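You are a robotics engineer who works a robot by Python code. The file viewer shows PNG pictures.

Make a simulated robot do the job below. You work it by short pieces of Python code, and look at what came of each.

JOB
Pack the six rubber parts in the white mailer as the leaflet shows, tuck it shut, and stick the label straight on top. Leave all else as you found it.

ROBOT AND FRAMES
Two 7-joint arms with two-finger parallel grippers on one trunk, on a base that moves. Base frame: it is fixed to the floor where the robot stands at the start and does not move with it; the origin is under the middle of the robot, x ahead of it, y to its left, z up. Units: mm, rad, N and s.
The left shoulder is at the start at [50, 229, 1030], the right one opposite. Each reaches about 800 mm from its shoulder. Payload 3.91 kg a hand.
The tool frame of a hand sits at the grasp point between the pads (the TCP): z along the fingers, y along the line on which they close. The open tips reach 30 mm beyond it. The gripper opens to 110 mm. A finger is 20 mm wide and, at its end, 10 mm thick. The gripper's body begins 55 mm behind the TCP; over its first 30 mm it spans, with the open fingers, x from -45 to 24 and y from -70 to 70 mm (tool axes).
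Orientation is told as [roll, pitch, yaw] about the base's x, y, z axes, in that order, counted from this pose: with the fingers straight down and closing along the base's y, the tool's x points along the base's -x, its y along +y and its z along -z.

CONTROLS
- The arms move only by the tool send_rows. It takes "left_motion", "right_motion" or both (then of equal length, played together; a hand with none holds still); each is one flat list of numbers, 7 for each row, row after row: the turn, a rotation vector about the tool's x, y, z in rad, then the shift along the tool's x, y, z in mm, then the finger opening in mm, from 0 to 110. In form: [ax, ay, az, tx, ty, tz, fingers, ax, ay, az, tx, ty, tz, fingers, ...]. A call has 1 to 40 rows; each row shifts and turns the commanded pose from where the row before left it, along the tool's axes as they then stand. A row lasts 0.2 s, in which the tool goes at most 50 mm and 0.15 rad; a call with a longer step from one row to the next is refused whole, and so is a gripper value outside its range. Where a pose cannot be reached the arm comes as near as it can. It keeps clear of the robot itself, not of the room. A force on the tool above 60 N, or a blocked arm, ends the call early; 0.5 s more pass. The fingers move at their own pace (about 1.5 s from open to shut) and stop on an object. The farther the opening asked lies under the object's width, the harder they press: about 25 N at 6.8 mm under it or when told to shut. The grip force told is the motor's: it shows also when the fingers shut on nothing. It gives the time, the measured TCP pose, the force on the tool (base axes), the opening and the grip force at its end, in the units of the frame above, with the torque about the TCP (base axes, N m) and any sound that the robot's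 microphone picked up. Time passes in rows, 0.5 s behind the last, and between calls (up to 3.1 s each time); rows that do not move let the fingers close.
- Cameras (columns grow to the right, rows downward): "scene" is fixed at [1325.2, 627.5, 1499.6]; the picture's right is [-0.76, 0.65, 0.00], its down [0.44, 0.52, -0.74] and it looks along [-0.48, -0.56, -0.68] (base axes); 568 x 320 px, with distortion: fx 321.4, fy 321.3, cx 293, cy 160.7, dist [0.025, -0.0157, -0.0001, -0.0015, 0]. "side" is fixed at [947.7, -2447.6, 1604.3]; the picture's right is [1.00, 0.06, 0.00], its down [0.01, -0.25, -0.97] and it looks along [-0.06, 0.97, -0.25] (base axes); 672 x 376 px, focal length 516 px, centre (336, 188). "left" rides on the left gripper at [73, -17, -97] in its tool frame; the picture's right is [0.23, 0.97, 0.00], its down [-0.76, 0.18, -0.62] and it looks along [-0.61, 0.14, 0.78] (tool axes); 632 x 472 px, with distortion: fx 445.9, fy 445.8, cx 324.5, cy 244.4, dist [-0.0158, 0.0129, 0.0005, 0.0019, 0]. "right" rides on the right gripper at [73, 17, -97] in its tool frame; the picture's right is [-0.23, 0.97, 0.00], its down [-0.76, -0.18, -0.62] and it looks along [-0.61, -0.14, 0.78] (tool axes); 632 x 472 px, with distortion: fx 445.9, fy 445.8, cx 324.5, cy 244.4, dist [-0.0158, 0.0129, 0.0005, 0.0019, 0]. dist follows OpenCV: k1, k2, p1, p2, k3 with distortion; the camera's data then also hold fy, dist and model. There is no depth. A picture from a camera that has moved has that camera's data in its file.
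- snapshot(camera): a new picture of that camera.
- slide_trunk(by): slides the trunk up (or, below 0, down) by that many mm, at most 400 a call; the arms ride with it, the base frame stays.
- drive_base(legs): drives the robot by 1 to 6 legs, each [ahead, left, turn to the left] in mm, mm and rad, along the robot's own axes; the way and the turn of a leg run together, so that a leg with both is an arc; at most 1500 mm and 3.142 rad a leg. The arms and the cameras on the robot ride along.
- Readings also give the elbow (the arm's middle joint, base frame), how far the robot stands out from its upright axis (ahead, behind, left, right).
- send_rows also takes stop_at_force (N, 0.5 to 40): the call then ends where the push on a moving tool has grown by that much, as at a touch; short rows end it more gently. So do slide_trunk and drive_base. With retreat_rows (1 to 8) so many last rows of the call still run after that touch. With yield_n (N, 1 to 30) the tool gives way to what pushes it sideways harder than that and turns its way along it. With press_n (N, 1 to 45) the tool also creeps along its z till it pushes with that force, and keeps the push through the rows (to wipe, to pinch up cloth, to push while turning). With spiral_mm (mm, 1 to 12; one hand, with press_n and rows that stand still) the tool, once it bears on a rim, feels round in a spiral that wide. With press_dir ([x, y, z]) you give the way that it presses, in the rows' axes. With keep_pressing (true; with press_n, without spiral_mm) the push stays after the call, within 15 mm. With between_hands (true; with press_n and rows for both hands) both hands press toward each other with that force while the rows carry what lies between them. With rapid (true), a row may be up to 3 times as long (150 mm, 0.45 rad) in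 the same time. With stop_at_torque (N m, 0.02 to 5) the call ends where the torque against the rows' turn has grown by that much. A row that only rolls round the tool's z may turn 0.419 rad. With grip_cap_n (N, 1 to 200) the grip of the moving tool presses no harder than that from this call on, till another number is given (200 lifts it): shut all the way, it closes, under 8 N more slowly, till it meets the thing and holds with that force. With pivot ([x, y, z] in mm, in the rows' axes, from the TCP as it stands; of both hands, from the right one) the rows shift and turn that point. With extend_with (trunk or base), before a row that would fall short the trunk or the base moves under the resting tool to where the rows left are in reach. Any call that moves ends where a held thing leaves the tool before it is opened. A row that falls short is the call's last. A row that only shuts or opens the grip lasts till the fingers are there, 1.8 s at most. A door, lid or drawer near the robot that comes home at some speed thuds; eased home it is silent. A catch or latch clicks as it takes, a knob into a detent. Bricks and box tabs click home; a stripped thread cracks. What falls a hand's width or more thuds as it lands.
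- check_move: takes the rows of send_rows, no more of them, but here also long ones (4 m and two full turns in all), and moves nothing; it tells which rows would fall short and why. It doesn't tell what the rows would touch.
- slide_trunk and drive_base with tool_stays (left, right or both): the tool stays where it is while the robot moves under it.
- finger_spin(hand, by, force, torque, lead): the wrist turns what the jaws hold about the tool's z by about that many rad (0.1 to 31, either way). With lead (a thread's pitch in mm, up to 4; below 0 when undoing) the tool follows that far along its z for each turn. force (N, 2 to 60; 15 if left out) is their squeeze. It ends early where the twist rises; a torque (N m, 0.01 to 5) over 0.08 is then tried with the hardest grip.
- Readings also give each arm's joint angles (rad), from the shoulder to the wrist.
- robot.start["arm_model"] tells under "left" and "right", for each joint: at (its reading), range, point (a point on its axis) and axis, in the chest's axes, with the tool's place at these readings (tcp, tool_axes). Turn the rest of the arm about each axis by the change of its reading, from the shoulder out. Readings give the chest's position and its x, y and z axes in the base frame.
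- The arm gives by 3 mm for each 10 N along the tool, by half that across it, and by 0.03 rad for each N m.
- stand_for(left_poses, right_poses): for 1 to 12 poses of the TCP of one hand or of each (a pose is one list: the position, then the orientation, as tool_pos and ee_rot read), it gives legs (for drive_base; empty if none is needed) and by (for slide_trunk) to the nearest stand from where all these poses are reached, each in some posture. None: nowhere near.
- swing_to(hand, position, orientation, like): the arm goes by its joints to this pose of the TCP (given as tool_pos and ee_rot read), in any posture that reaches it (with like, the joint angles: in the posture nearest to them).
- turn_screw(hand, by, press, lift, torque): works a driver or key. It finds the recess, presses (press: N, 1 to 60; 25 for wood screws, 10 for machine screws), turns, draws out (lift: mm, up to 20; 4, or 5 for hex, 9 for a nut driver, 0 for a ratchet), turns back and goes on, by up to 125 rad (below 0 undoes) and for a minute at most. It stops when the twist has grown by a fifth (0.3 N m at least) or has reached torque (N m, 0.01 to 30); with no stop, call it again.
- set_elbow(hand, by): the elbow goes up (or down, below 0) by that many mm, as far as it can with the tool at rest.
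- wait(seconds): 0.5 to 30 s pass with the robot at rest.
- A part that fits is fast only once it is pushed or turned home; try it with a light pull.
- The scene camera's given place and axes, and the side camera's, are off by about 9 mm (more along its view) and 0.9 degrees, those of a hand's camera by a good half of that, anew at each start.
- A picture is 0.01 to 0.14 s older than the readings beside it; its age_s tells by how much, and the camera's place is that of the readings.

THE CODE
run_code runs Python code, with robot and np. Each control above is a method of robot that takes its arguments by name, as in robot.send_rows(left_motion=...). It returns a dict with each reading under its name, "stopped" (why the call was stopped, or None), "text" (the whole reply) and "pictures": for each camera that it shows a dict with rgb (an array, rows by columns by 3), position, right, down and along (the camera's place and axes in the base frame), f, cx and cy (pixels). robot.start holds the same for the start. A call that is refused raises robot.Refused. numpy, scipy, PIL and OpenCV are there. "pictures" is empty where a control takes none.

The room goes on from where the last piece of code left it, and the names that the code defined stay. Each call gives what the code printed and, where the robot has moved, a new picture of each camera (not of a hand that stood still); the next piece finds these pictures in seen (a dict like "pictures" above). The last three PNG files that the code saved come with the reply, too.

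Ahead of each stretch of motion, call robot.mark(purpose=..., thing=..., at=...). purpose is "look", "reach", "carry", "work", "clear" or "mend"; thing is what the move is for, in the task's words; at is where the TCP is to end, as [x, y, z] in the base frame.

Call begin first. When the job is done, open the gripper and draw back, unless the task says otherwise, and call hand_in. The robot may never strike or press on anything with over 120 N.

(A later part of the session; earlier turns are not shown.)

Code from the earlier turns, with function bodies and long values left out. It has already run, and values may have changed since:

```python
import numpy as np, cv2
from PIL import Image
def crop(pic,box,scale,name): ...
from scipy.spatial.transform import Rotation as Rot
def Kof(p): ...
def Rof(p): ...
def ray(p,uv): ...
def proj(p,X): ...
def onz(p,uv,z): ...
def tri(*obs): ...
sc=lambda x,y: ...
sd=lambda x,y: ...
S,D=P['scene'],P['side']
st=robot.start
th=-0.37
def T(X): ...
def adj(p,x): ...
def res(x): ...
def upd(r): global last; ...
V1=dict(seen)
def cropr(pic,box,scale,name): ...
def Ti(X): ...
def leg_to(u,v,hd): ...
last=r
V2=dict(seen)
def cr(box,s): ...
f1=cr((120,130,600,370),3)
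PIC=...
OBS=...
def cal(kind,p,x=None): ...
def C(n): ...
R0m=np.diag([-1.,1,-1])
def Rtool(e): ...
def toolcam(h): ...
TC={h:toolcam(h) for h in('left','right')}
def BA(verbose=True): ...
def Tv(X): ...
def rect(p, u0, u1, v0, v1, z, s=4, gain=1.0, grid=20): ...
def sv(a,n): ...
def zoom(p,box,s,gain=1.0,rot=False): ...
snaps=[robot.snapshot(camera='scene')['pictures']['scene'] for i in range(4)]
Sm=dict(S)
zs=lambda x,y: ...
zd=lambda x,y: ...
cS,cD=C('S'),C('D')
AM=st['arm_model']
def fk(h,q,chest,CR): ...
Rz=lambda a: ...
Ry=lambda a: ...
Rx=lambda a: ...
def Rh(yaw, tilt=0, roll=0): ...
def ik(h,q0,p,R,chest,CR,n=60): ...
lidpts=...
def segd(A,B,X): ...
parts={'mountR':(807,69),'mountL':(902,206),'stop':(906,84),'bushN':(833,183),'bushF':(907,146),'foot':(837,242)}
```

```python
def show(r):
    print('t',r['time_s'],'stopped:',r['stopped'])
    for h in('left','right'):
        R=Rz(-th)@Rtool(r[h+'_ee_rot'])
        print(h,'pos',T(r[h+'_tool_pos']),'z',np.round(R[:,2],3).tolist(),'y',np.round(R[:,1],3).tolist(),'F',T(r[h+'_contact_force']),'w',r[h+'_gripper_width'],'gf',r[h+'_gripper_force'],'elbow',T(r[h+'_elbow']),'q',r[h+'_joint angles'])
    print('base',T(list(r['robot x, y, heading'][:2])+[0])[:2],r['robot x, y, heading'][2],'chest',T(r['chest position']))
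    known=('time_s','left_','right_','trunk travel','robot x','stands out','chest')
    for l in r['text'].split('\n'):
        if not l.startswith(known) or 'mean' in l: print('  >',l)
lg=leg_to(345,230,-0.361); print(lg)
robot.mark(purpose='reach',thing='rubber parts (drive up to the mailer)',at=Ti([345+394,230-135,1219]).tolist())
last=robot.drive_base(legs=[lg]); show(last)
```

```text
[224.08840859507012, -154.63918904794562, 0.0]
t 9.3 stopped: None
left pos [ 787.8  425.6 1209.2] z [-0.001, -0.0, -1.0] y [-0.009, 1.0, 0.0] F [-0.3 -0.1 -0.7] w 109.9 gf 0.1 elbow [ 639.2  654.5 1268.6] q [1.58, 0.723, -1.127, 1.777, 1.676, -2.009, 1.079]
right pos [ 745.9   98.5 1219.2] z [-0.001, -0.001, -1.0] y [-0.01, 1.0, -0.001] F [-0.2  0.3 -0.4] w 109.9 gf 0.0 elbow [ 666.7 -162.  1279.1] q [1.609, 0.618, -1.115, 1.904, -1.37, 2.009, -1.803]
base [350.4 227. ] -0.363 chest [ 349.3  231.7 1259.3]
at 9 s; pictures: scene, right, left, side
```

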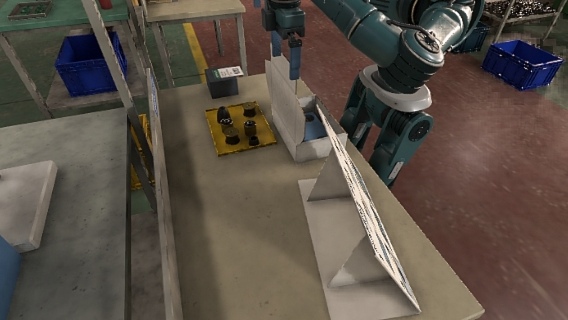

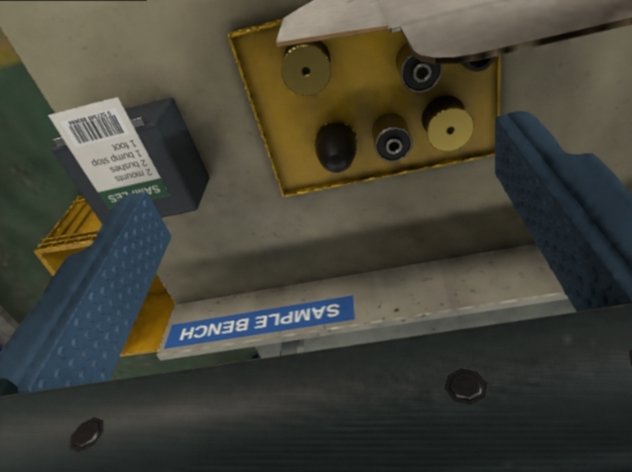

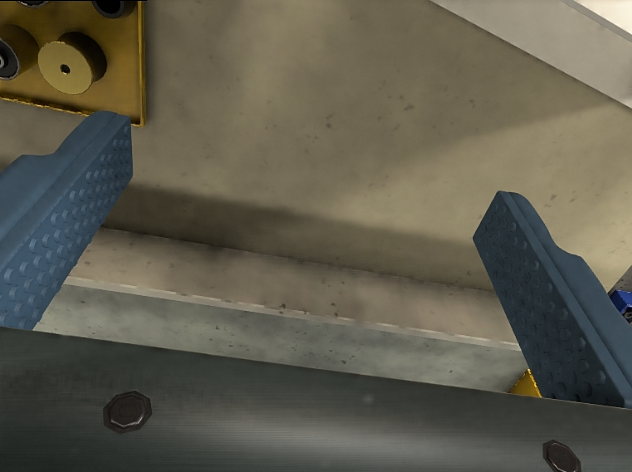

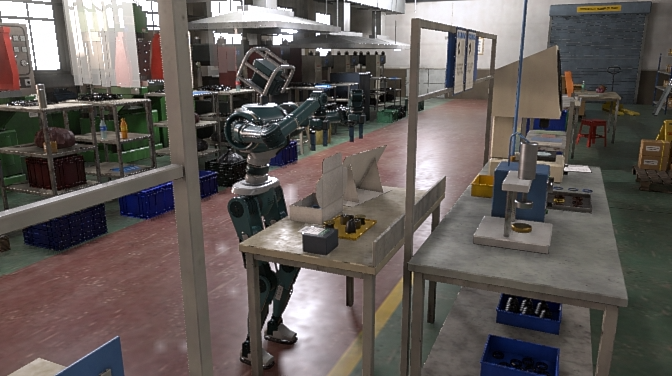

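```python
V3=dict(seen); PIC['R3']=('right',V3['right']); PIC['L3']=('left',V3['left'])
sv(zoom(V3['right'],(220,0,520,210),5,1.5),'a.png')
sv(zoom(V3['right'],(40,80,220,230),7,1.3),'b.png')
sv(zoom(V3['left'],(0,0,160,140),7,1.5),'c.png')
for i in range(3):
    s_=robot.snapshot(camera='right'); print(s_['pictures']['right']['position'],s_.get('right_tool_pos'))
print(V3['right']['position'],last['right_tool_pos'],last['right_ee_rot'])
```

```text
[ 668.3 -134.4 1317. ] None
[ 668.3 -134.4 1317. ] None
[ 668.3 -134.4 1317. ] None
[ 668.3 -134.4 1317. ] [731.0, -177.9, 1219.2] [-0.001, 0.001, -0.36]
at 9 s; pictures: a.png, b.png, c.png
```

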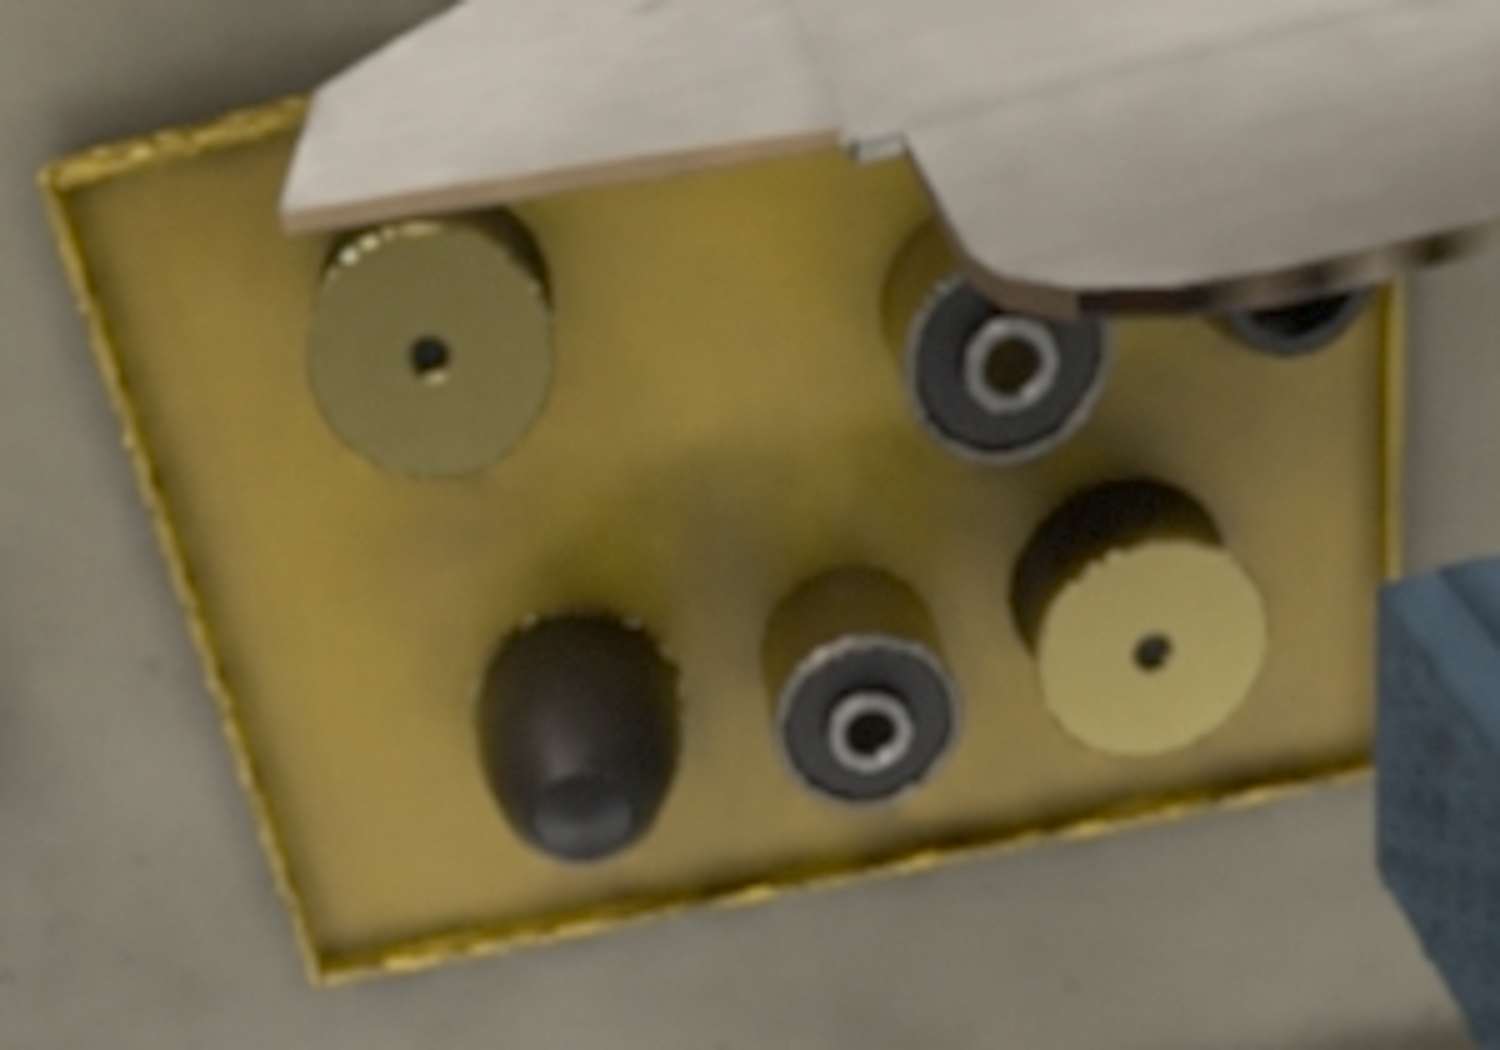

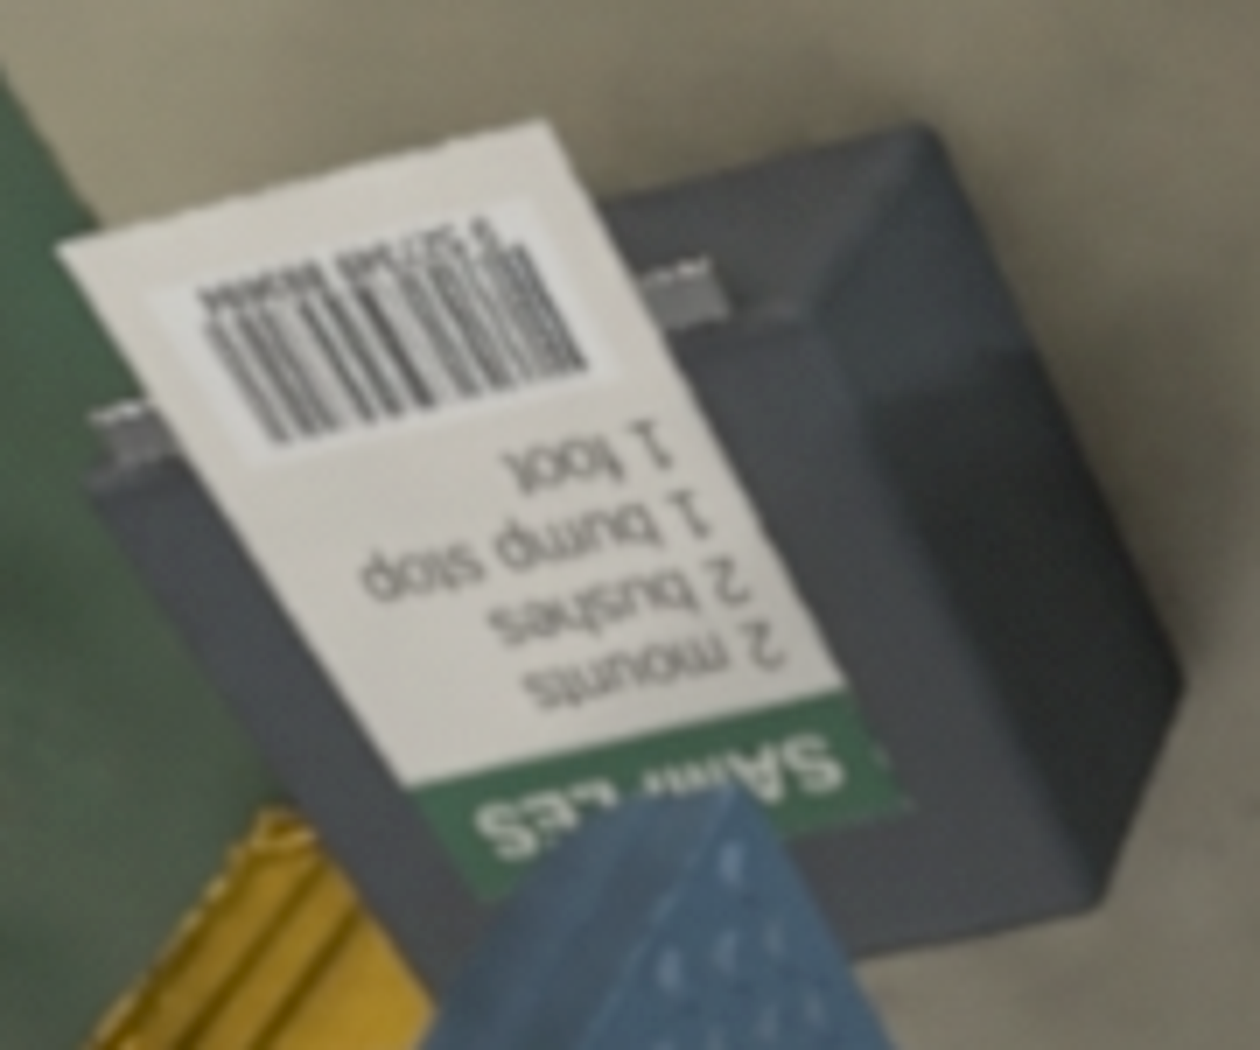

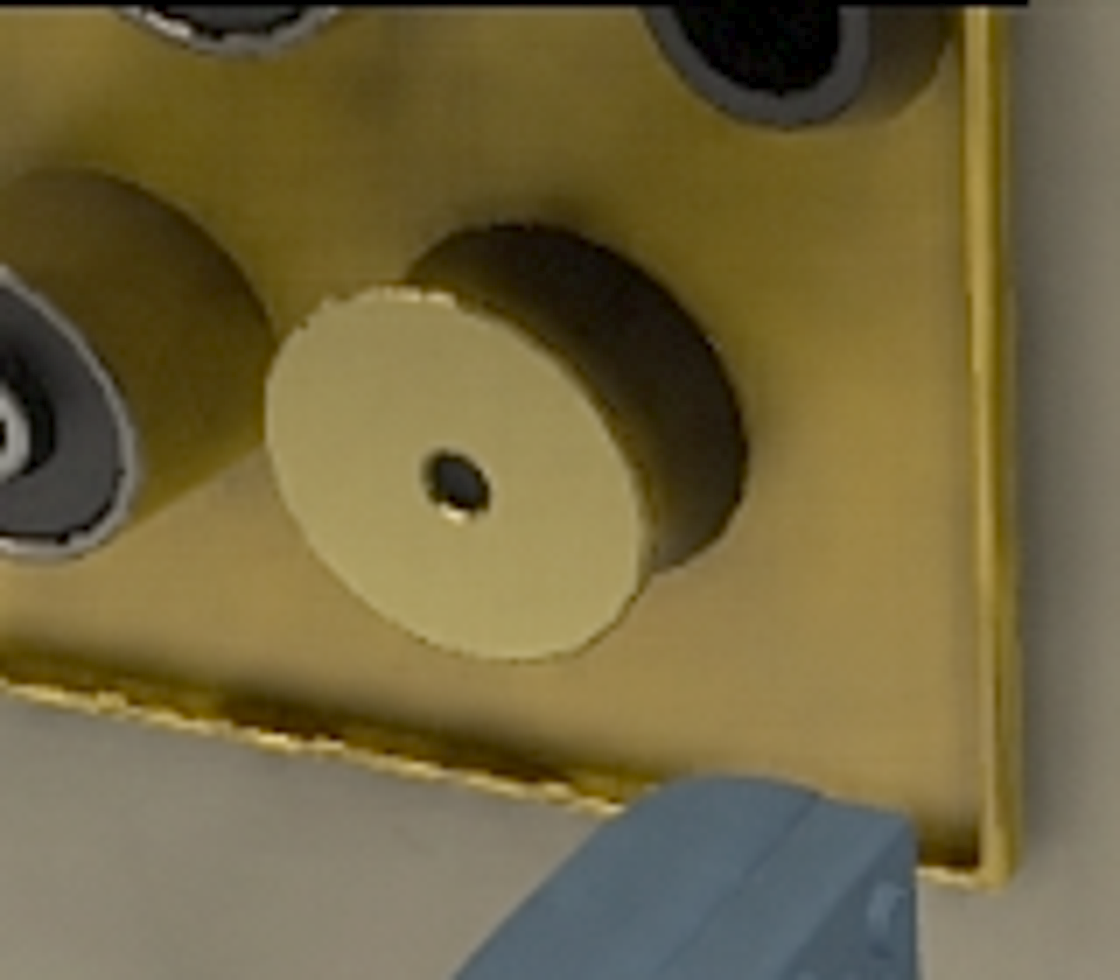

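```python
def zf(box,s): return lambda x,y:(box[0]+x/s-.5,box[1]+y/s-.5)
a3=zf((220,0),5); b3=zf((40,80),7); c3=zf((0,0),7)
OBS['mountRtop']['R3']=a3(430,356); OBS['mountRtop']['S']=zs(690,148); OBS['mountRtop']['D']=zd(228,272)
OBS['mountLtop']={'R3':a3(1152,651),'L3':c3(457,485),'S':zs(437,513),'D':zd(725,178)}
OBS['bushNtop']={'R3':a3(1011,365),'S':zs(698,395),'D':zd(478,165)}
OBS['bushFtop']={'R3':a3(870,732),'S':zs(372,360),'D':zd(672,238)}
OBS['stoptop']={'R3':a3(583,812),'S':zs(318,175),'D':zd(580,230)}
OBS['trayNR']['R3']=a3(42,174); OBS['trayFR']['R3']=a3(316,988)
OBS['trayFL']={'L3':c3(1005,888),'S':zs(255,840),'D':zd(988,255)}
OBS['wingR']['R3']=a3(283,215); OBS['lidTR']['R3']=a3(850,148)
OBS['labNL']['R3']=b3(545,119); OBS['labNR']={'R3':b3(54,247),'S':sc(240,184),'D':sd(390,558)}
OBS['labFL']={'R3':b3(912,806),'R1':f1(1214,68)}
OBS['blkFL']['R3']=b3(1095,905)
PT=BA()
for k,X in PT.items(): print(k,T(X))
sv(rect(C('R3'),770,950,30,280,864,5,1.6),'a.png')
sv(rect(C('R3'),760,940,-220,-60,893,5,1.2),'b.png')
sv(rect(C('L3'),800,950,130,280,847,6,1.6),'c.png')
```

```text
R1 {'FRbot': [1.9, 0.2]}
L1 {}
R2 {}
L2 {}
R0 {'FRbot': [-1.5, 0.2]}
S {'blkFL': [2.7, 0.4]}
D {}
R3 {}
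L3 {}
right fingers [ 0.2  0.5 -0.   0.2  0.1 -0.9  0.  -0.2]
left fingers [ 0.2 -0.1 -0.   0.2 -0.4  0.5  0.1 -0.3]
fg [-0.4  0.2 -0.2]
scene [ -1.5 -15.    2.6] [ 1.  11.4 17. ]
side [3.9 3.1 2.2] [-5.  -1.9 -1.9]
left [ 1.2 -1.7 -9. ] [ 1.5 -1.8  9.5]
right [ 9.6  1.8 -1.6] [ 2.8 -2.1  3.5]
foamBL [721.6 356.1 838.7]
M1 [691.3 322.  826.6]
M2 [691.1 253.9 828.3]
ST [692.5 186.5 827.6]
BR [625.2 185.3 825.4]
FLtop [567.5 377.5 897.7]
FLbot [568.3 377.4 823.1]
FRtop [571.5 128.5 897. ]
FRbot [569.2 128.7 824.2]
lidTL [ 735.7  368.  1062.1]
lidTR [ 738.3  139.4 1061. ]
wingR [ 738.5   74.4 1030.7]
trayNR [767.1  -2.7 832.1]
trayFR [968.   -2.8 828.8]
mountRtop [808.9  69.  863.2]
leafTR [ 717.9  459.7 1084.9]
leafBL [647.3 898.5 825.6]
labNL [ 783.3 -109.5  893.2]
blkFL [923.2 -88.5 892.4]
mountLtop [904.6 205.6 864. ]
bushNtop [835.  180.6 866.2]
bushFtop [908.2 143.7 866. ]
stoptop [905.3  80.2 882.5]
trayFL [964.7 267.5 831.5]
labNR [ 784.  -185.   895.6]
labFL [ 897.3 -107.8  894.8]
at 9 s; pictures: a.png, b.png, c.png
```

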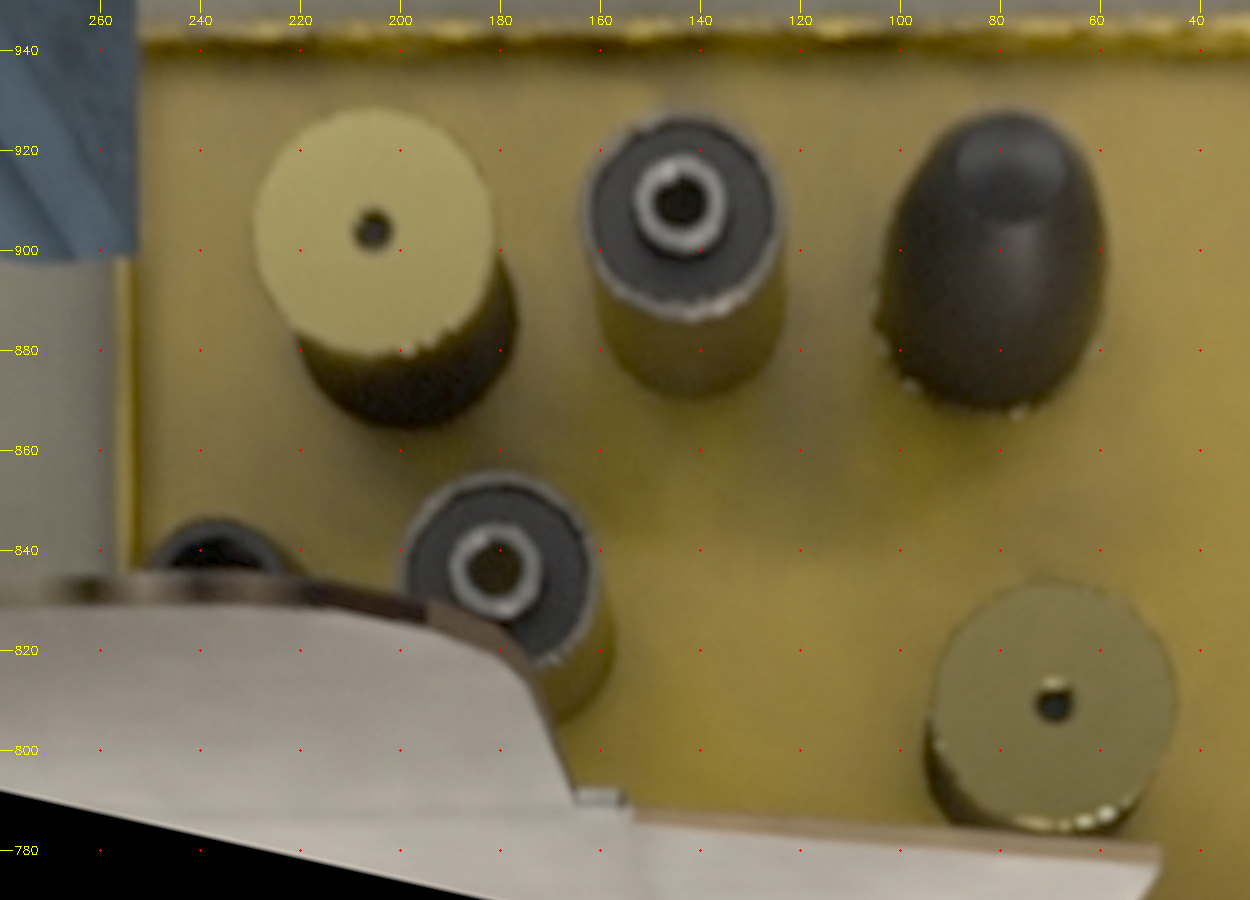

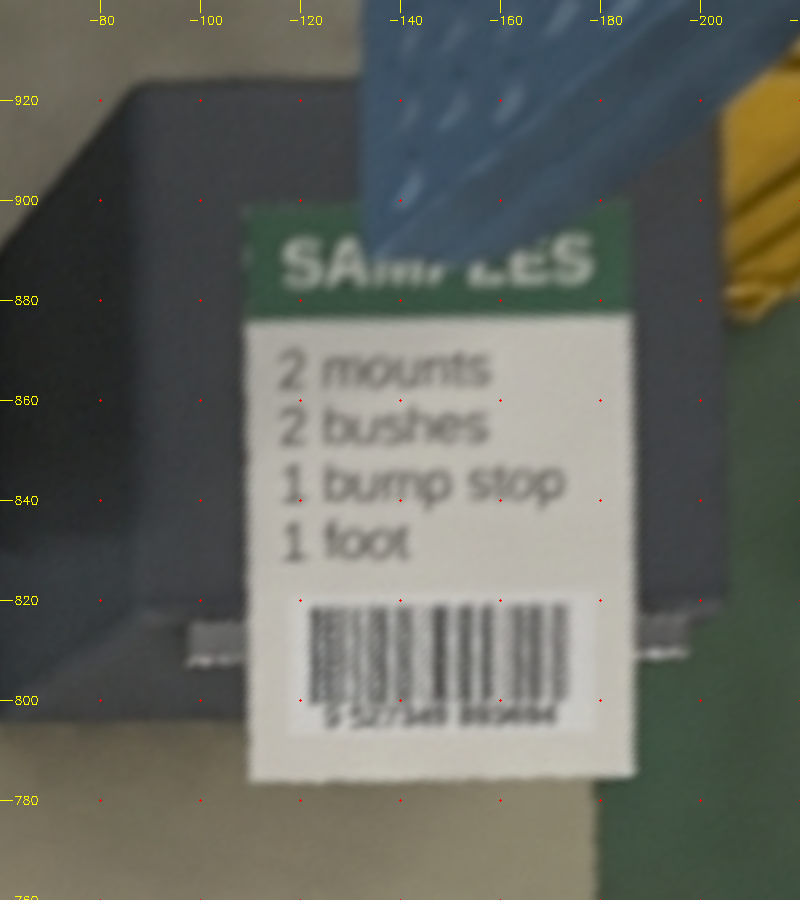

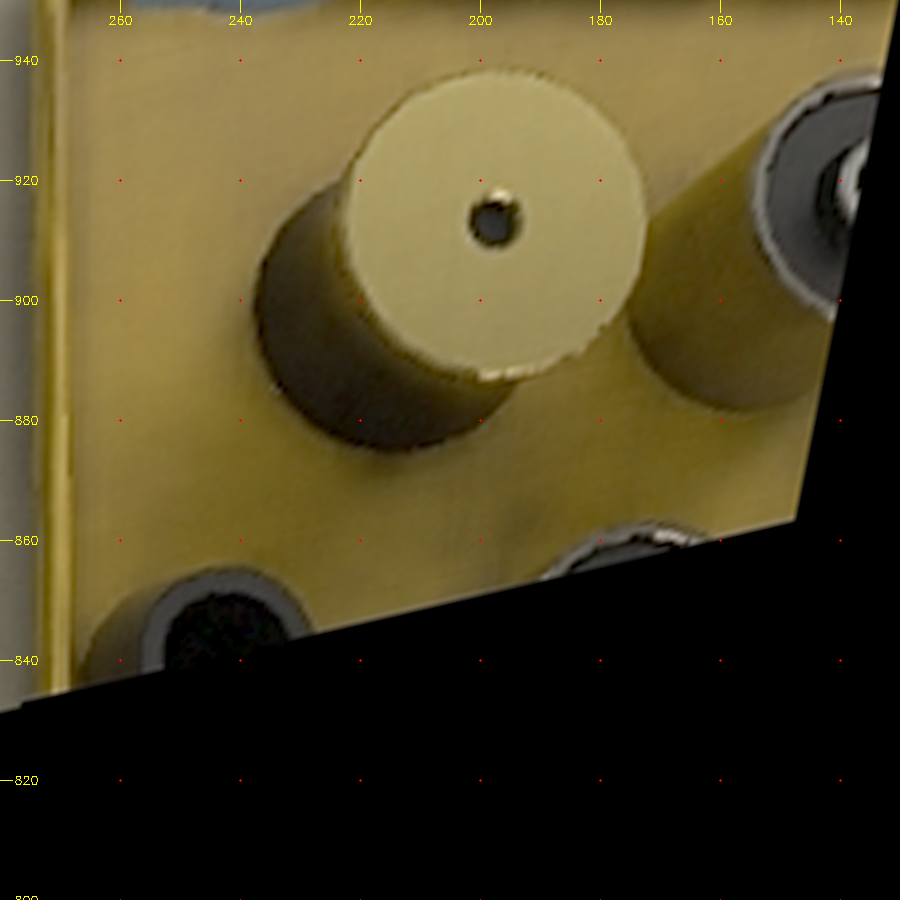

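```python
def rect_tool(h,pic,xp,y0,y1,z0,z1,s=8):
    p=cal(h,TC[h]); W,H=int((y1-y0)*s),int((z1-z0)*s)
    gy,gz=np.meshgrid(y0+(np.arange(W)+.5)/s,z0+(np.arange(H)+.5)/s)
    uv=proj(p,np.stack([np.full_like(gy,xp),gy,gz],-1).reshape(-1,3)).reshape(H,W,2).astype(np.float32)
    a=cv2.remap(pic['rgb'],uv[...,0],uv[...,1],cv2.INTER_CUBIC); a=(255*(a/255.)**(1/1.5)).astype(np.uint8).copy()
    for z in range(z0,z1,10):
        cv2.putText(a,str(z),(0,int((z-z0)*s)+4),0,.4,(255,255,0),1)
        for y in range(y0,y1,5): cv2.circle(a,(int((y-y0)*s),int((z-z0)*s)),1,(255,0,0),-1)
    for y in range(y0,y1,10): cv2.putText(a,str(y),(int((y-y0)*s)-8,14),0,.4,(255,255,0),1)
    return a
sv(np.hstack([rect_tool('left',V3['left'],9.6,-90,-40,-60,40),rect_tool('left',V3['left'],9.6,40,90,-60,40),rect_tool('right',V3['right'],9.6,-90,-40,-60,40)]),'a.png')
sv(np.hstack([zoom(V2['scene'],(380,0,480,120),8,1.7),zoom(V3['scene'],(240,0,340,120),8,1.7)]),'b.png')
sv(zoom(V3['side'],(290,70,380,150),12,1.6),'c.png')
```

```text
at 9 s; pictures: a.png, b.png, c.png
```

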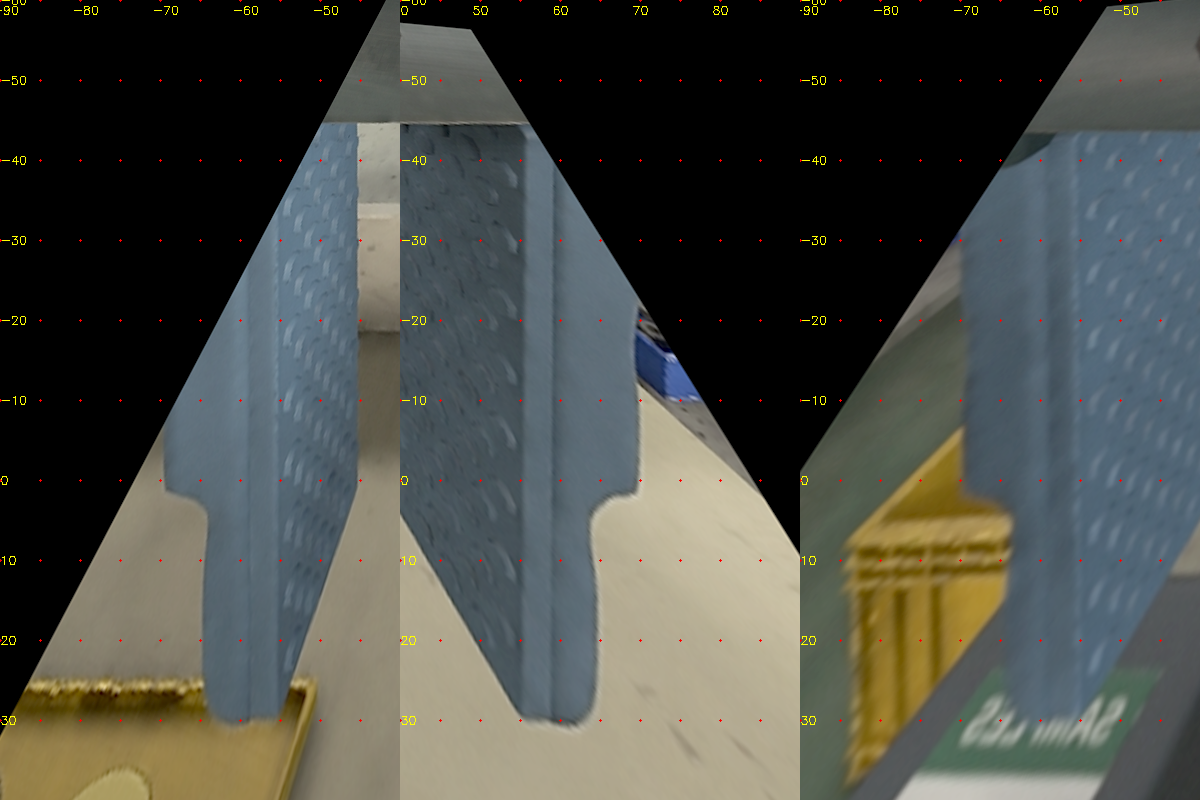

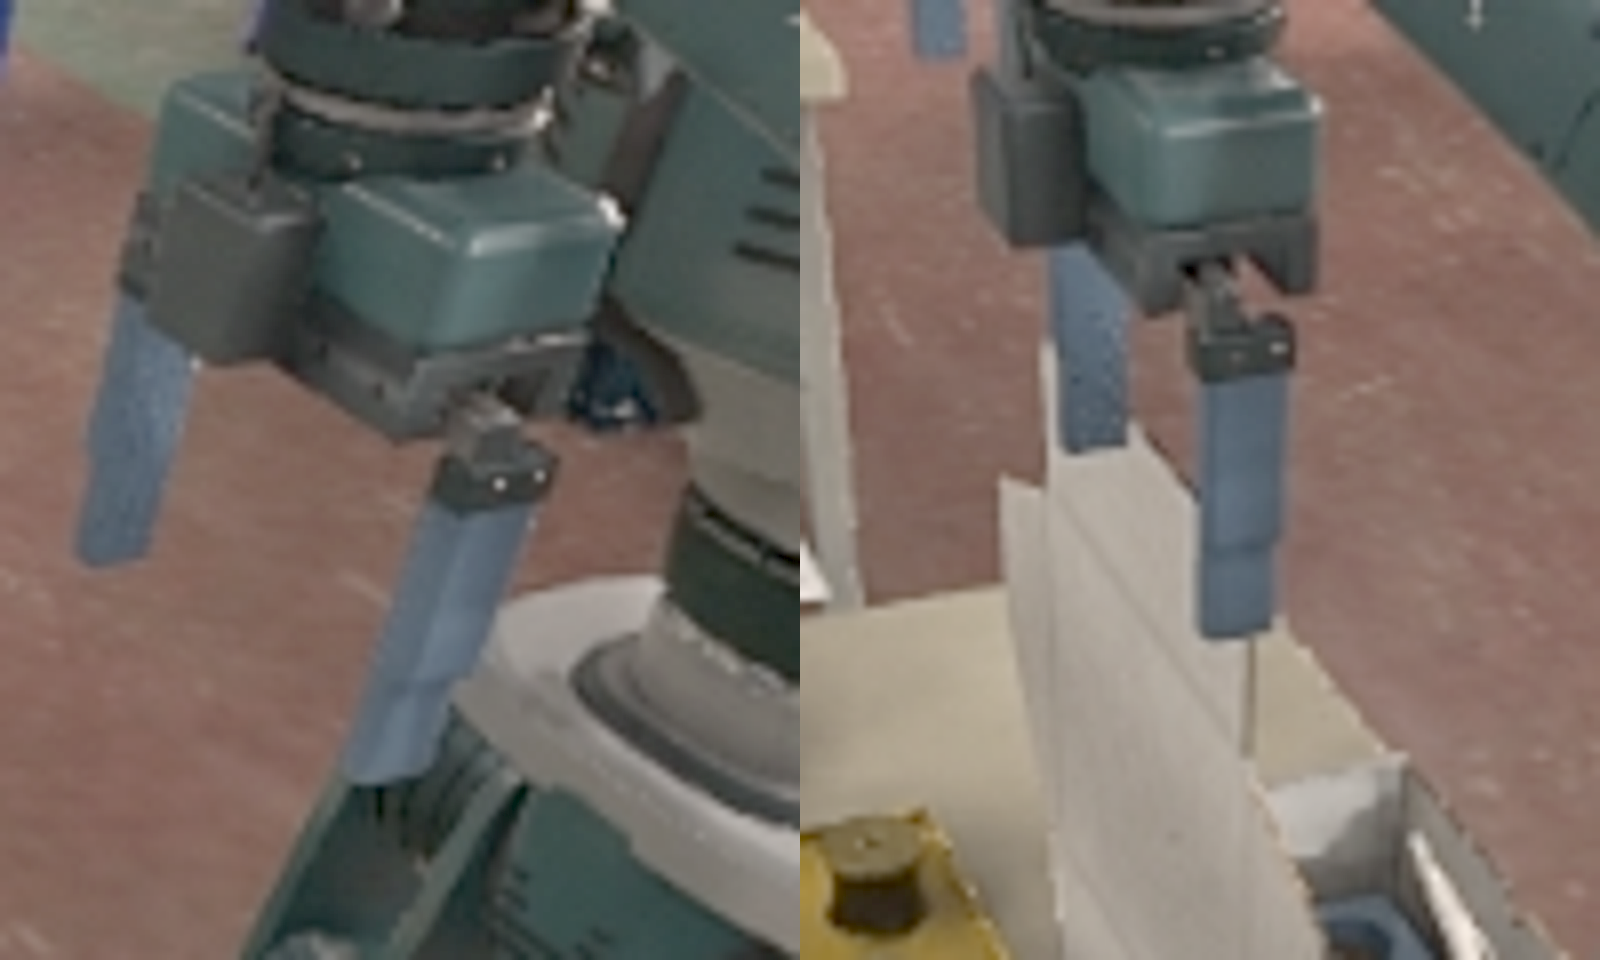

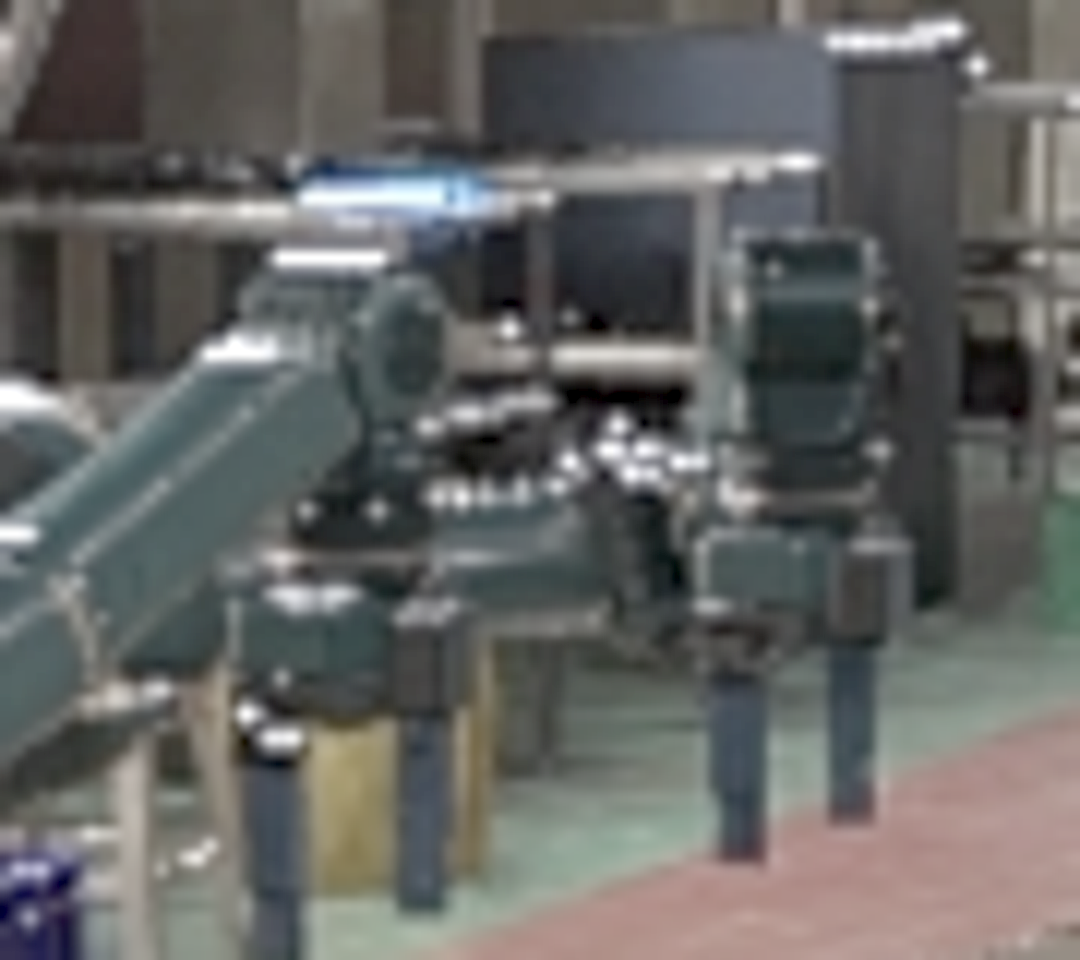

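```python
from scipy.interpolate import CubicSpline, PchipInterpolator
from scipy.spatial.transform import Slerp, RotationSpline
from scipy.spatial import cKDTree
RT=Rz(-th)   # base -> table axes
def meas(h,r=None,pic=None):
    r=r or last; R=RT@Rtool(r[h+'_ee_rot']); p=T(r[h+'_tool_pos'])
    pic=pic or r.get('pictures',{}).get(h)
    if pic is not None: p=(p+T(pic['position'])-R@TC[h]['position'])/2
    return p,R
CMD={}
for h in('left','right'):
    p,R=meas(h,last,V3[h]); CMD[h]=[p,R,110.]
def path(h,wps,vmax=42,wmax=0.135,n=None,ease=True,start=None):
    # wps: list of (p,R,w); smooth curve through them, eased at both ends
    s0=start or CMD[h]; W=[tuple(s0)]+[tuple(w) for w in wps]
    Ps=np.array([w[0] for w in W],float); Rs=Rot.from_matrix([w[1] for w in W]); Ws=np.array([w[2] for w in W],float)
    d=[max(np.linalg.norm(Ps[i+1]-Ps[i])/vmax,(Rs[i].inv()*Rs[i+1]).magnitude()/wmax,abs(Ws[i+1]-Ws[i])/25,0.3) for i in range(len(W)-1)]
    s=np.r_[0,np.cumsum(d)]
    fp=PchipInterpolator(s,Ps); Rm=Rs[len(W)//2]; fr=PchipInterpolator(s,(Rs*Rm.inv()).as_rotvec()); fw=PchipInterpolator(s,Ws)
    ss=np.linspace(0,s[-1],600); pp=fp(ss); rr=Rot.from_rotvec(fr(ss))*Rm
    c=np.maximum(np.maximum(np.linalg.norm(np.diff(pp,axis=0),axis=1)/vmax,(rr[:-1].inv()*rr[1:]).magnitude()/wmax),np.abs(np.diff(fw(ss)))/25)+1e-9
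    c=np.r_[0,np.cumsum(c)]; Lc=c[-1]
    ta=min(2.0,np.sqrt(2*Lc)) if ease else 0
    N=n or max(1,int(np.ceil(Lc+ta))); t=np.arange(1,N+1)/N
    if ease and N>1:
        f=min(0.5,ta/(Lc+ta)); vv=1/(1-f)
        x=np.where(t<f,vv*t*t/(2*f),np.where(t>1-f,1-vv*(1-t)**2/(2*f),vv*(t-f/2)))
    else: x=t
    sk=np.interp(x*Lc,c,ss)
    return [(fp(k),(Rot.from_rotvec(fr(k))*Rm).as_matrix(),float(np.clip(fw(k),0,110))) for k in sk]
def rows(h,traj):
    p,R,w=CMD[h]; out=[]
    for p1,R1,w1 in traj:
        out+=list(Rot.from_matrix(R.T@R1).as_rotvec())+list(R.T@(p1-p))+[w1]; p,R=p1,R1
    return [float(x) for x in out]
def go(right=None,left=None,check=False,**kw):
    global last
    a={}; tj={h:t for h,t in(('right',right),('left',left)) if t is not None}
    N=max(len(t) for t in tj.values())
    for h in tj: tj[h]=list(tj[h])+[tj[h][-1]]*(N-len(tj[h])); a[h+'_motion']=rows(h,tj[h])
    if check:
        r=robot.check_move(**a); print(N,'rows;',r['text']); return r
    r=robot.send_rows(**a,**kw); last=r
    for h in tj:
        p,R=meas(h,r); e=p-tj[h][-1][0]; er=Rot.from_matrix(R@tj[h][-1][1].T).as_rotvec()
        print(h,N,'rows; error',e,'mrad',er*1000)
        CMD[h]=[np.array(tj[h][-1][0]),tj[h][-1][1],tj[h][-1][2]]
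        if r['stopped']: CMD[h][0],CMD[h][1]=p,R
    show(r); return r
def boxpts(x0,x1,y0,y1,z0,z1,s=6):
    g=np.stack(np.meshgrid(*[np.linspace(a,b,max(2,int(abs(b-a)/s)+1)) for a,b in((x0,x1),(y0,y1),(z0,z1))],indexing='ij'),-1)
    m=np.zeros(g.shape[:3],bool); m[[0,-1]]=1; m[:,[0,-1]]=1; m[:,:,[0,-1]]=1; return g[m]
def handpts(h,w):
    cy=17 if h=='right' else -17; a=w/2
    return {'fing':np.vstack([boxpts(-10,10,s*a,s*(a+10),2,30,4) for s in(1,-1)]+[boxpts(-10,10,s*a,s*(a+15),-55,2,4) for s in(1,-1)]),
     'body':np.vstack([boxpts(-24,24,-56,56,-105,-55),boxpts(-45,-24,-20,20,-105,-60),boxpts(-36,36,-36,36,-225,-105,9)]),
     'cam':boxpts(55,95,cy-22,cy+22,-120,-80)}
wingpts=np.array([[737,v,z] for v in np.arange(74,141,3) for z in np.arange(900,1060,3) if z<1030+(v-74)*.42 and z>900+ (140-v)*0.6],float)
wingL=wingpts.copy(); wingL[:,1]=507-wingL[:,1]; wingL[:,0]=735
ENV={'lid':np.vstack([boxpts(734,739,140,368,824,1128,3),wingpts,wingL]),
 'walls':np.vstack([boxpts(568,572,129,378,824,898,3),boxpts(568,738,129,140,824,898,3),boxpts(568,738,367,378,824,898,3)]),
 'disp':boxpts(783,924,-205,-88,824,896),
 'leaflet':np.array([np.array([717.9,459.7,1085])+a*np.array([70,414,0])+b*np.array([-142,26,-260]) for a in np.linspace(0,1,60) for b in np.linspace(0,1,50)])}
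def clear(h,traj,env=None,arm=True):
    env=env or ENV; trees={k:cKDTree(v) for k,v in env.items()}; best={}
    q=np.array(last[h+'_joint angles']); ch=T(last['chest position']); CR=RT@np.array(last['chest axes']).T; emax=0
    for i,(p,R,w) in enumerate(traj):
        hp={k:v@R.T+p for k,v in handpts(h,w).items()}; rad={}
        if arm:
            q,e,Pj=ik(h,q,p,R,ch,CR); emax=max(emax,e); hp['fore']=np.linspace(Pj[3],Pj[5],30); rad['fore']=36; hp['upper']=np.linspace(Pj[1],Pj[3],30); rad['upper']=52
        for a,X in hp.items():
            for b,tr in trees.items():
                d=tr.query(X,distance_upper_bound=120)[0].min()-rad.get(a,0)
                if d<best.get((a,b),(40,))[0]: best[(a,b)]=(round(float(d),1),i)
    print('clearances<40:',best, ('ikerr %.4f q %s elbow %s'%(emax,np.round(q,2).tolist(),Pj[3])) if arm else '')
GZ=20
def pose(u,v,z,yaw,tilt,w,g=GZ):
    R=Rh(yaw,tilt); return (np.array([u,v,z],float)-g*R[:,2],R,w)
def mark(purpose,thing,p): robot.mark(purpose=purpose,thing=thing,at=[float(x) for x in Ti(p)])
TI=16
tj=path('right',[pose(790,35,1090,38,10,85),pose(809,60,935,60,TI,68)])
clear('right',tj); go(right=tj,check=True)
```

```text
clearances<40: {('fing', 'lid'): (17.9, 7), ('body', 'lid'): (13.4, 10)} ikerr 0.1480 q [1.75, 0.79, -2.21, 1.86, -1.59, 0.76, -3.0] elbow [ 631.7 -203.5 1288. ]
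11 rows; right hand would fall short: row 9, 10, 11 (row 9: joint 7 at its end (1 is at the shoulder); short by 10.0 mm and 0.035 rad; another posture of the arm reaches the last pose; with extend_with the robot looks for a place from which the rows are in reach)
at 9 s; pictures: scene, side
```

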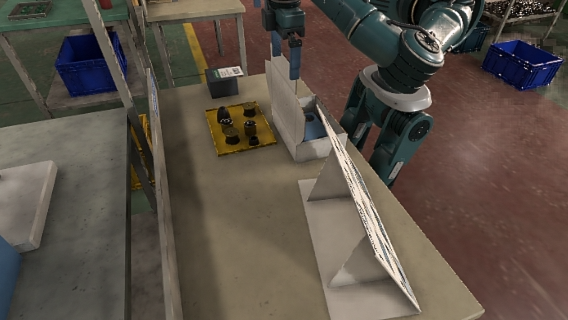

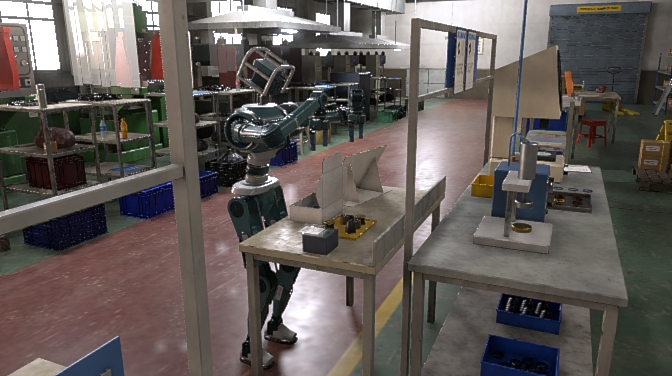

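```python
ch=T(last['chest position']); CR=RT@np.array(last['chest axes']).T
q0=np.array(last['right_joint angles']); qf=q0+[0,0,0,0,np.pi,-2*q0[5],np.pi]
pA=pose(790,40,1185,50,TI,110)
qA,e,Pj=ik('right',qf,pA[0],pA[1],ch,CR); print(np.round(qA,2).tolist(),e,Pj[3],pA[0])
for s in np.linspace(0,1,11):
    t,R,Pj=fk('right',q0+(qA-q0)*s,ch,CR); print(round(s,1),t,t+30*R[:,2])
PK={'mountR':(809,69,60),'mountL':(904.6,205.6,60),'stop':(905.3,80.5,60),'bushN':(835,180.6,85),'bushF':(908,143.7,60),'foot':(840,241.5,90)}
q=qA
for k,(u,v,y) in list(PK.items())+[('M1',(689,321.5,0)),('ST',(690,186.5,0)),('BL',(621,321,0)),('BR',(622,186,0))]:
    p,R,w=pose(u,v,856,y,TI,60); q1,e,Pj=ik('right',qA,p,R,ch,CR); print(k,np.round(q1,2).tolist(),round(e,4),Pj[3],int(segd(Pj[3],Pj[5],ENV['lid'])))
```

```text
[1.44, 0.9, -0.97, 1.96, 1.63, -1.79, 0.18] 6.540066960156186e-06 [ 609.9 -226.7 1243.4] [ 786.5   35.8 1204.2]
0.0 [ 744.4  100.  1218.9] [ 744.4  100.  1188.9]
0.1 [ 707.5  169.5 1239.2] [ 701.2  182.2 1212.8]
0.2 [ 680.4  221.  1299.4] [ 669.5  243.5 1282.8]
0.3 [ 683.9  244.3 1379.6] [ 673.4  272.1 1376. ]
0.4 [ 724.9  238.6 1450.2] [ 720.6  267.2 1458. ]
0.5 [ 792.3  211.5 1484. ] [ 798.6  237.5 1497.5]
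0.6 [ 862.1  174.6 1467.7] [ 879.3  196.4 1479. ]
0.7 [ 906.9  137.7 1407.1] [ 931.   155.4 1409.2]
0.8 [ 907.7  104.9 1324.4] [ 932.   119.  1313.9]
0.9 [ 862.3   73.3 1248.8] [ 879.5   84.  1226.7]
1.0 [ 786.5   35.8 1204.2] [ 791.8   42.1 1175.4]
mountR [0.87, 0.79, -1.28, 1.72, 1.11, -1.14, -0.16] 0.0 [ 584.1 -202.1 1114.2] 75
mountL [1.04, 0.26, -1.33, 1.13, 1.13, -1.16, -0.21] 0.0 [ 667.1  -55.1 1108.9] 68
stop [0.99, 0.55, -1.25, 1.26, 1.21, -1.16, -0.4] 0.0 [ 635.2 -140.5 1113.3] 124
bushN [0.98, 0.44, -1.34, 1.42, 1.2, -1.22, -0.56] 0.0 [ 644.9 -109.8 1102.5] 60
bushF [1.02, 0.41, -1.29, 1.2, 1.17, -1.16, -0.3] 0.0001 [ 654.1  -99.1 1109.9] 91
foot [1.02, 0.26, -1.37, 1.27, 1.21, -1.22, -0.61] 0.0001 [ 663.7  -55.7 1103.1] 49
M1 [0.89, 0.02, -1.6, 1.66, 0.61, -1.62, 1.65] 0.0 [ 642.2   21.1 1063.5] 96
ST [0.81, 0.46, -1.52, 2.03, 0.55, -1.59, 1.55] 0.0 [ 611.8 -113.5 1062.5] 101
BL [0.83, -0.01, -1.69, 1.81, 0.55, -1.72, 1.81] 0.0001 [ 628.4   27.6 1048.3] 117
BR [0.74, 0.45, -1.62, 2.18, 0.44, -1.7, 1.69] 0.0 [ 595.  -112.8 1045.6] 162
at 9 s; pictures: none, as the robot has not moved
```

```python
def eul(R): return Rot.from_matrix(RT.T@R@R0m.T).as_euler('xyz').tolist()
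pA=pose(800,30,1185,55,TI,110)
qA,e,Pj=ik('right',qA,pA[0],pA[1],ch,CR)
mark('reach','mount (first)',pA[0])
try:
    last=robot.swing_to(hand='right',position=Ti(pA[0]).tolist(),orientation=eul(pA[1]),like=[float(x) for x in qA]); show(last)
    print(meas('right')[0]-pA[0],Rot.from_matrix(meas('right')[1]@pA[1].T).as_rotvec()*1000); CMD['right']=list(pA)
except robot.Refused as e: print('refused',e)
```

```text
t 14.7 stopped: None
left pos [ 787.9  425.7 1209.1] z [-0.001, -0.0, -1.0] y [-0.009, 1.0, 0.0] F [-0.2 -0.2 -0.3] w 109.9 gf 0.0 elbow [ 640.6  654.4 1268. ] q [1.571, 0.723, -1.122, 1.78, 1.67, -2.009, 1.079]
right pos [ 797.2   26.4 1204.8] z [0.162, 0.225, -0.961] y [-0.818, 0.575, -0.003] F [0.1 0.9 0.4] w 109.9 gf 0.0 elbow [ 610.5 -222.7 1241.7] q [1.414, 0.901, -0.948, 1.909, 1.63, -1.794, 0.042]
base [350.7 226.8] -0.363 chest [ 350.   230.3 1260.9]
[0.4 0.9 0.6] [-0.2 -3.4 -1.8]
at 15 s; pictures: scene, right, side
```

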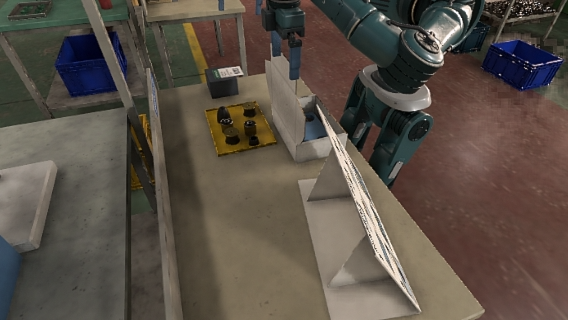

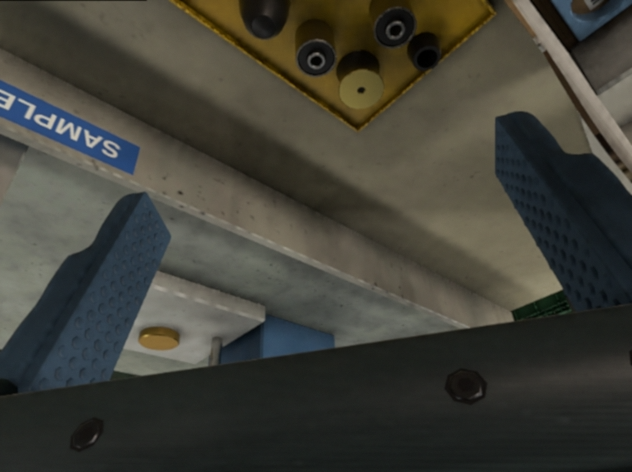

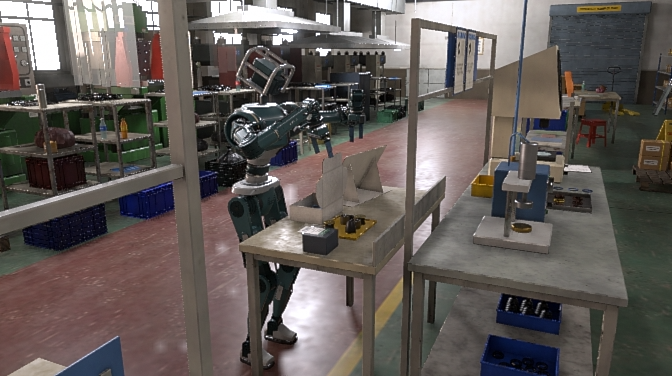

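```python
V4=dict(seen); PIC['R4']=('right',V4['right'])
sv(zoom(V4['right'],(220,0,520,140),5,1.5),'a.png')
tj=path('right',[pose(812,48,1020,62,TI,80),pose(809,69,905,64,TI,66)])
clear('right',tj); r=go(right=tj,check=True)
if 'fall short' not in r['text']:
    mark('reach','mount (first)',tj[-1][0]); go(right=tj)
```

```text
clearances<40: {('fing', 'lid'): (18.9, 8), ('body', 'lid'): (10.9, 8)} ikerr 0.0000 q [0.92, 0.82, -1.22, 1.8, 1.18, -1.25, -0.21] elbow [ 587.7 -210.1 1129.6]
9 rows; every row is in reach
right 9 rows; error [-0.3 -1.  -0.6] mrad [ 1.2 -1.6  4.7]
t 17.2 stopped: None
left pos [ 787.8  425.6 1209.3] z [-0.001, -0.0, -1.0] y [-0.009, 1.0, 0.0] F [-0.6 -0.1 -0.3] w 109.9 gf 0.1 elbow [ 640.6  654.4 1268. ] q [1.571, 0.723, -1.122, 1.78, 1.67, -2.011, 1.079]
right pos [806.3  63.  923.6] z [0.121, 0.249, -0.961] y [-0.901, 0.434, -0.001] F [-0.4  0.   0.4] w 65.9 gf 0.0 elbow [ 587.9 -207.5 1123.9] q [0.89, 0.817, -1.185, 1.796, 1.164, -1.264, -0.223]
base [350.7 226.8] -0.363 chest [ 349.8  230.2 1260.9]
  > right joints allow a turn about the tool's z of: [4.014, -2.793]
at 17 s; pictures: scene, right, side, a.png
```

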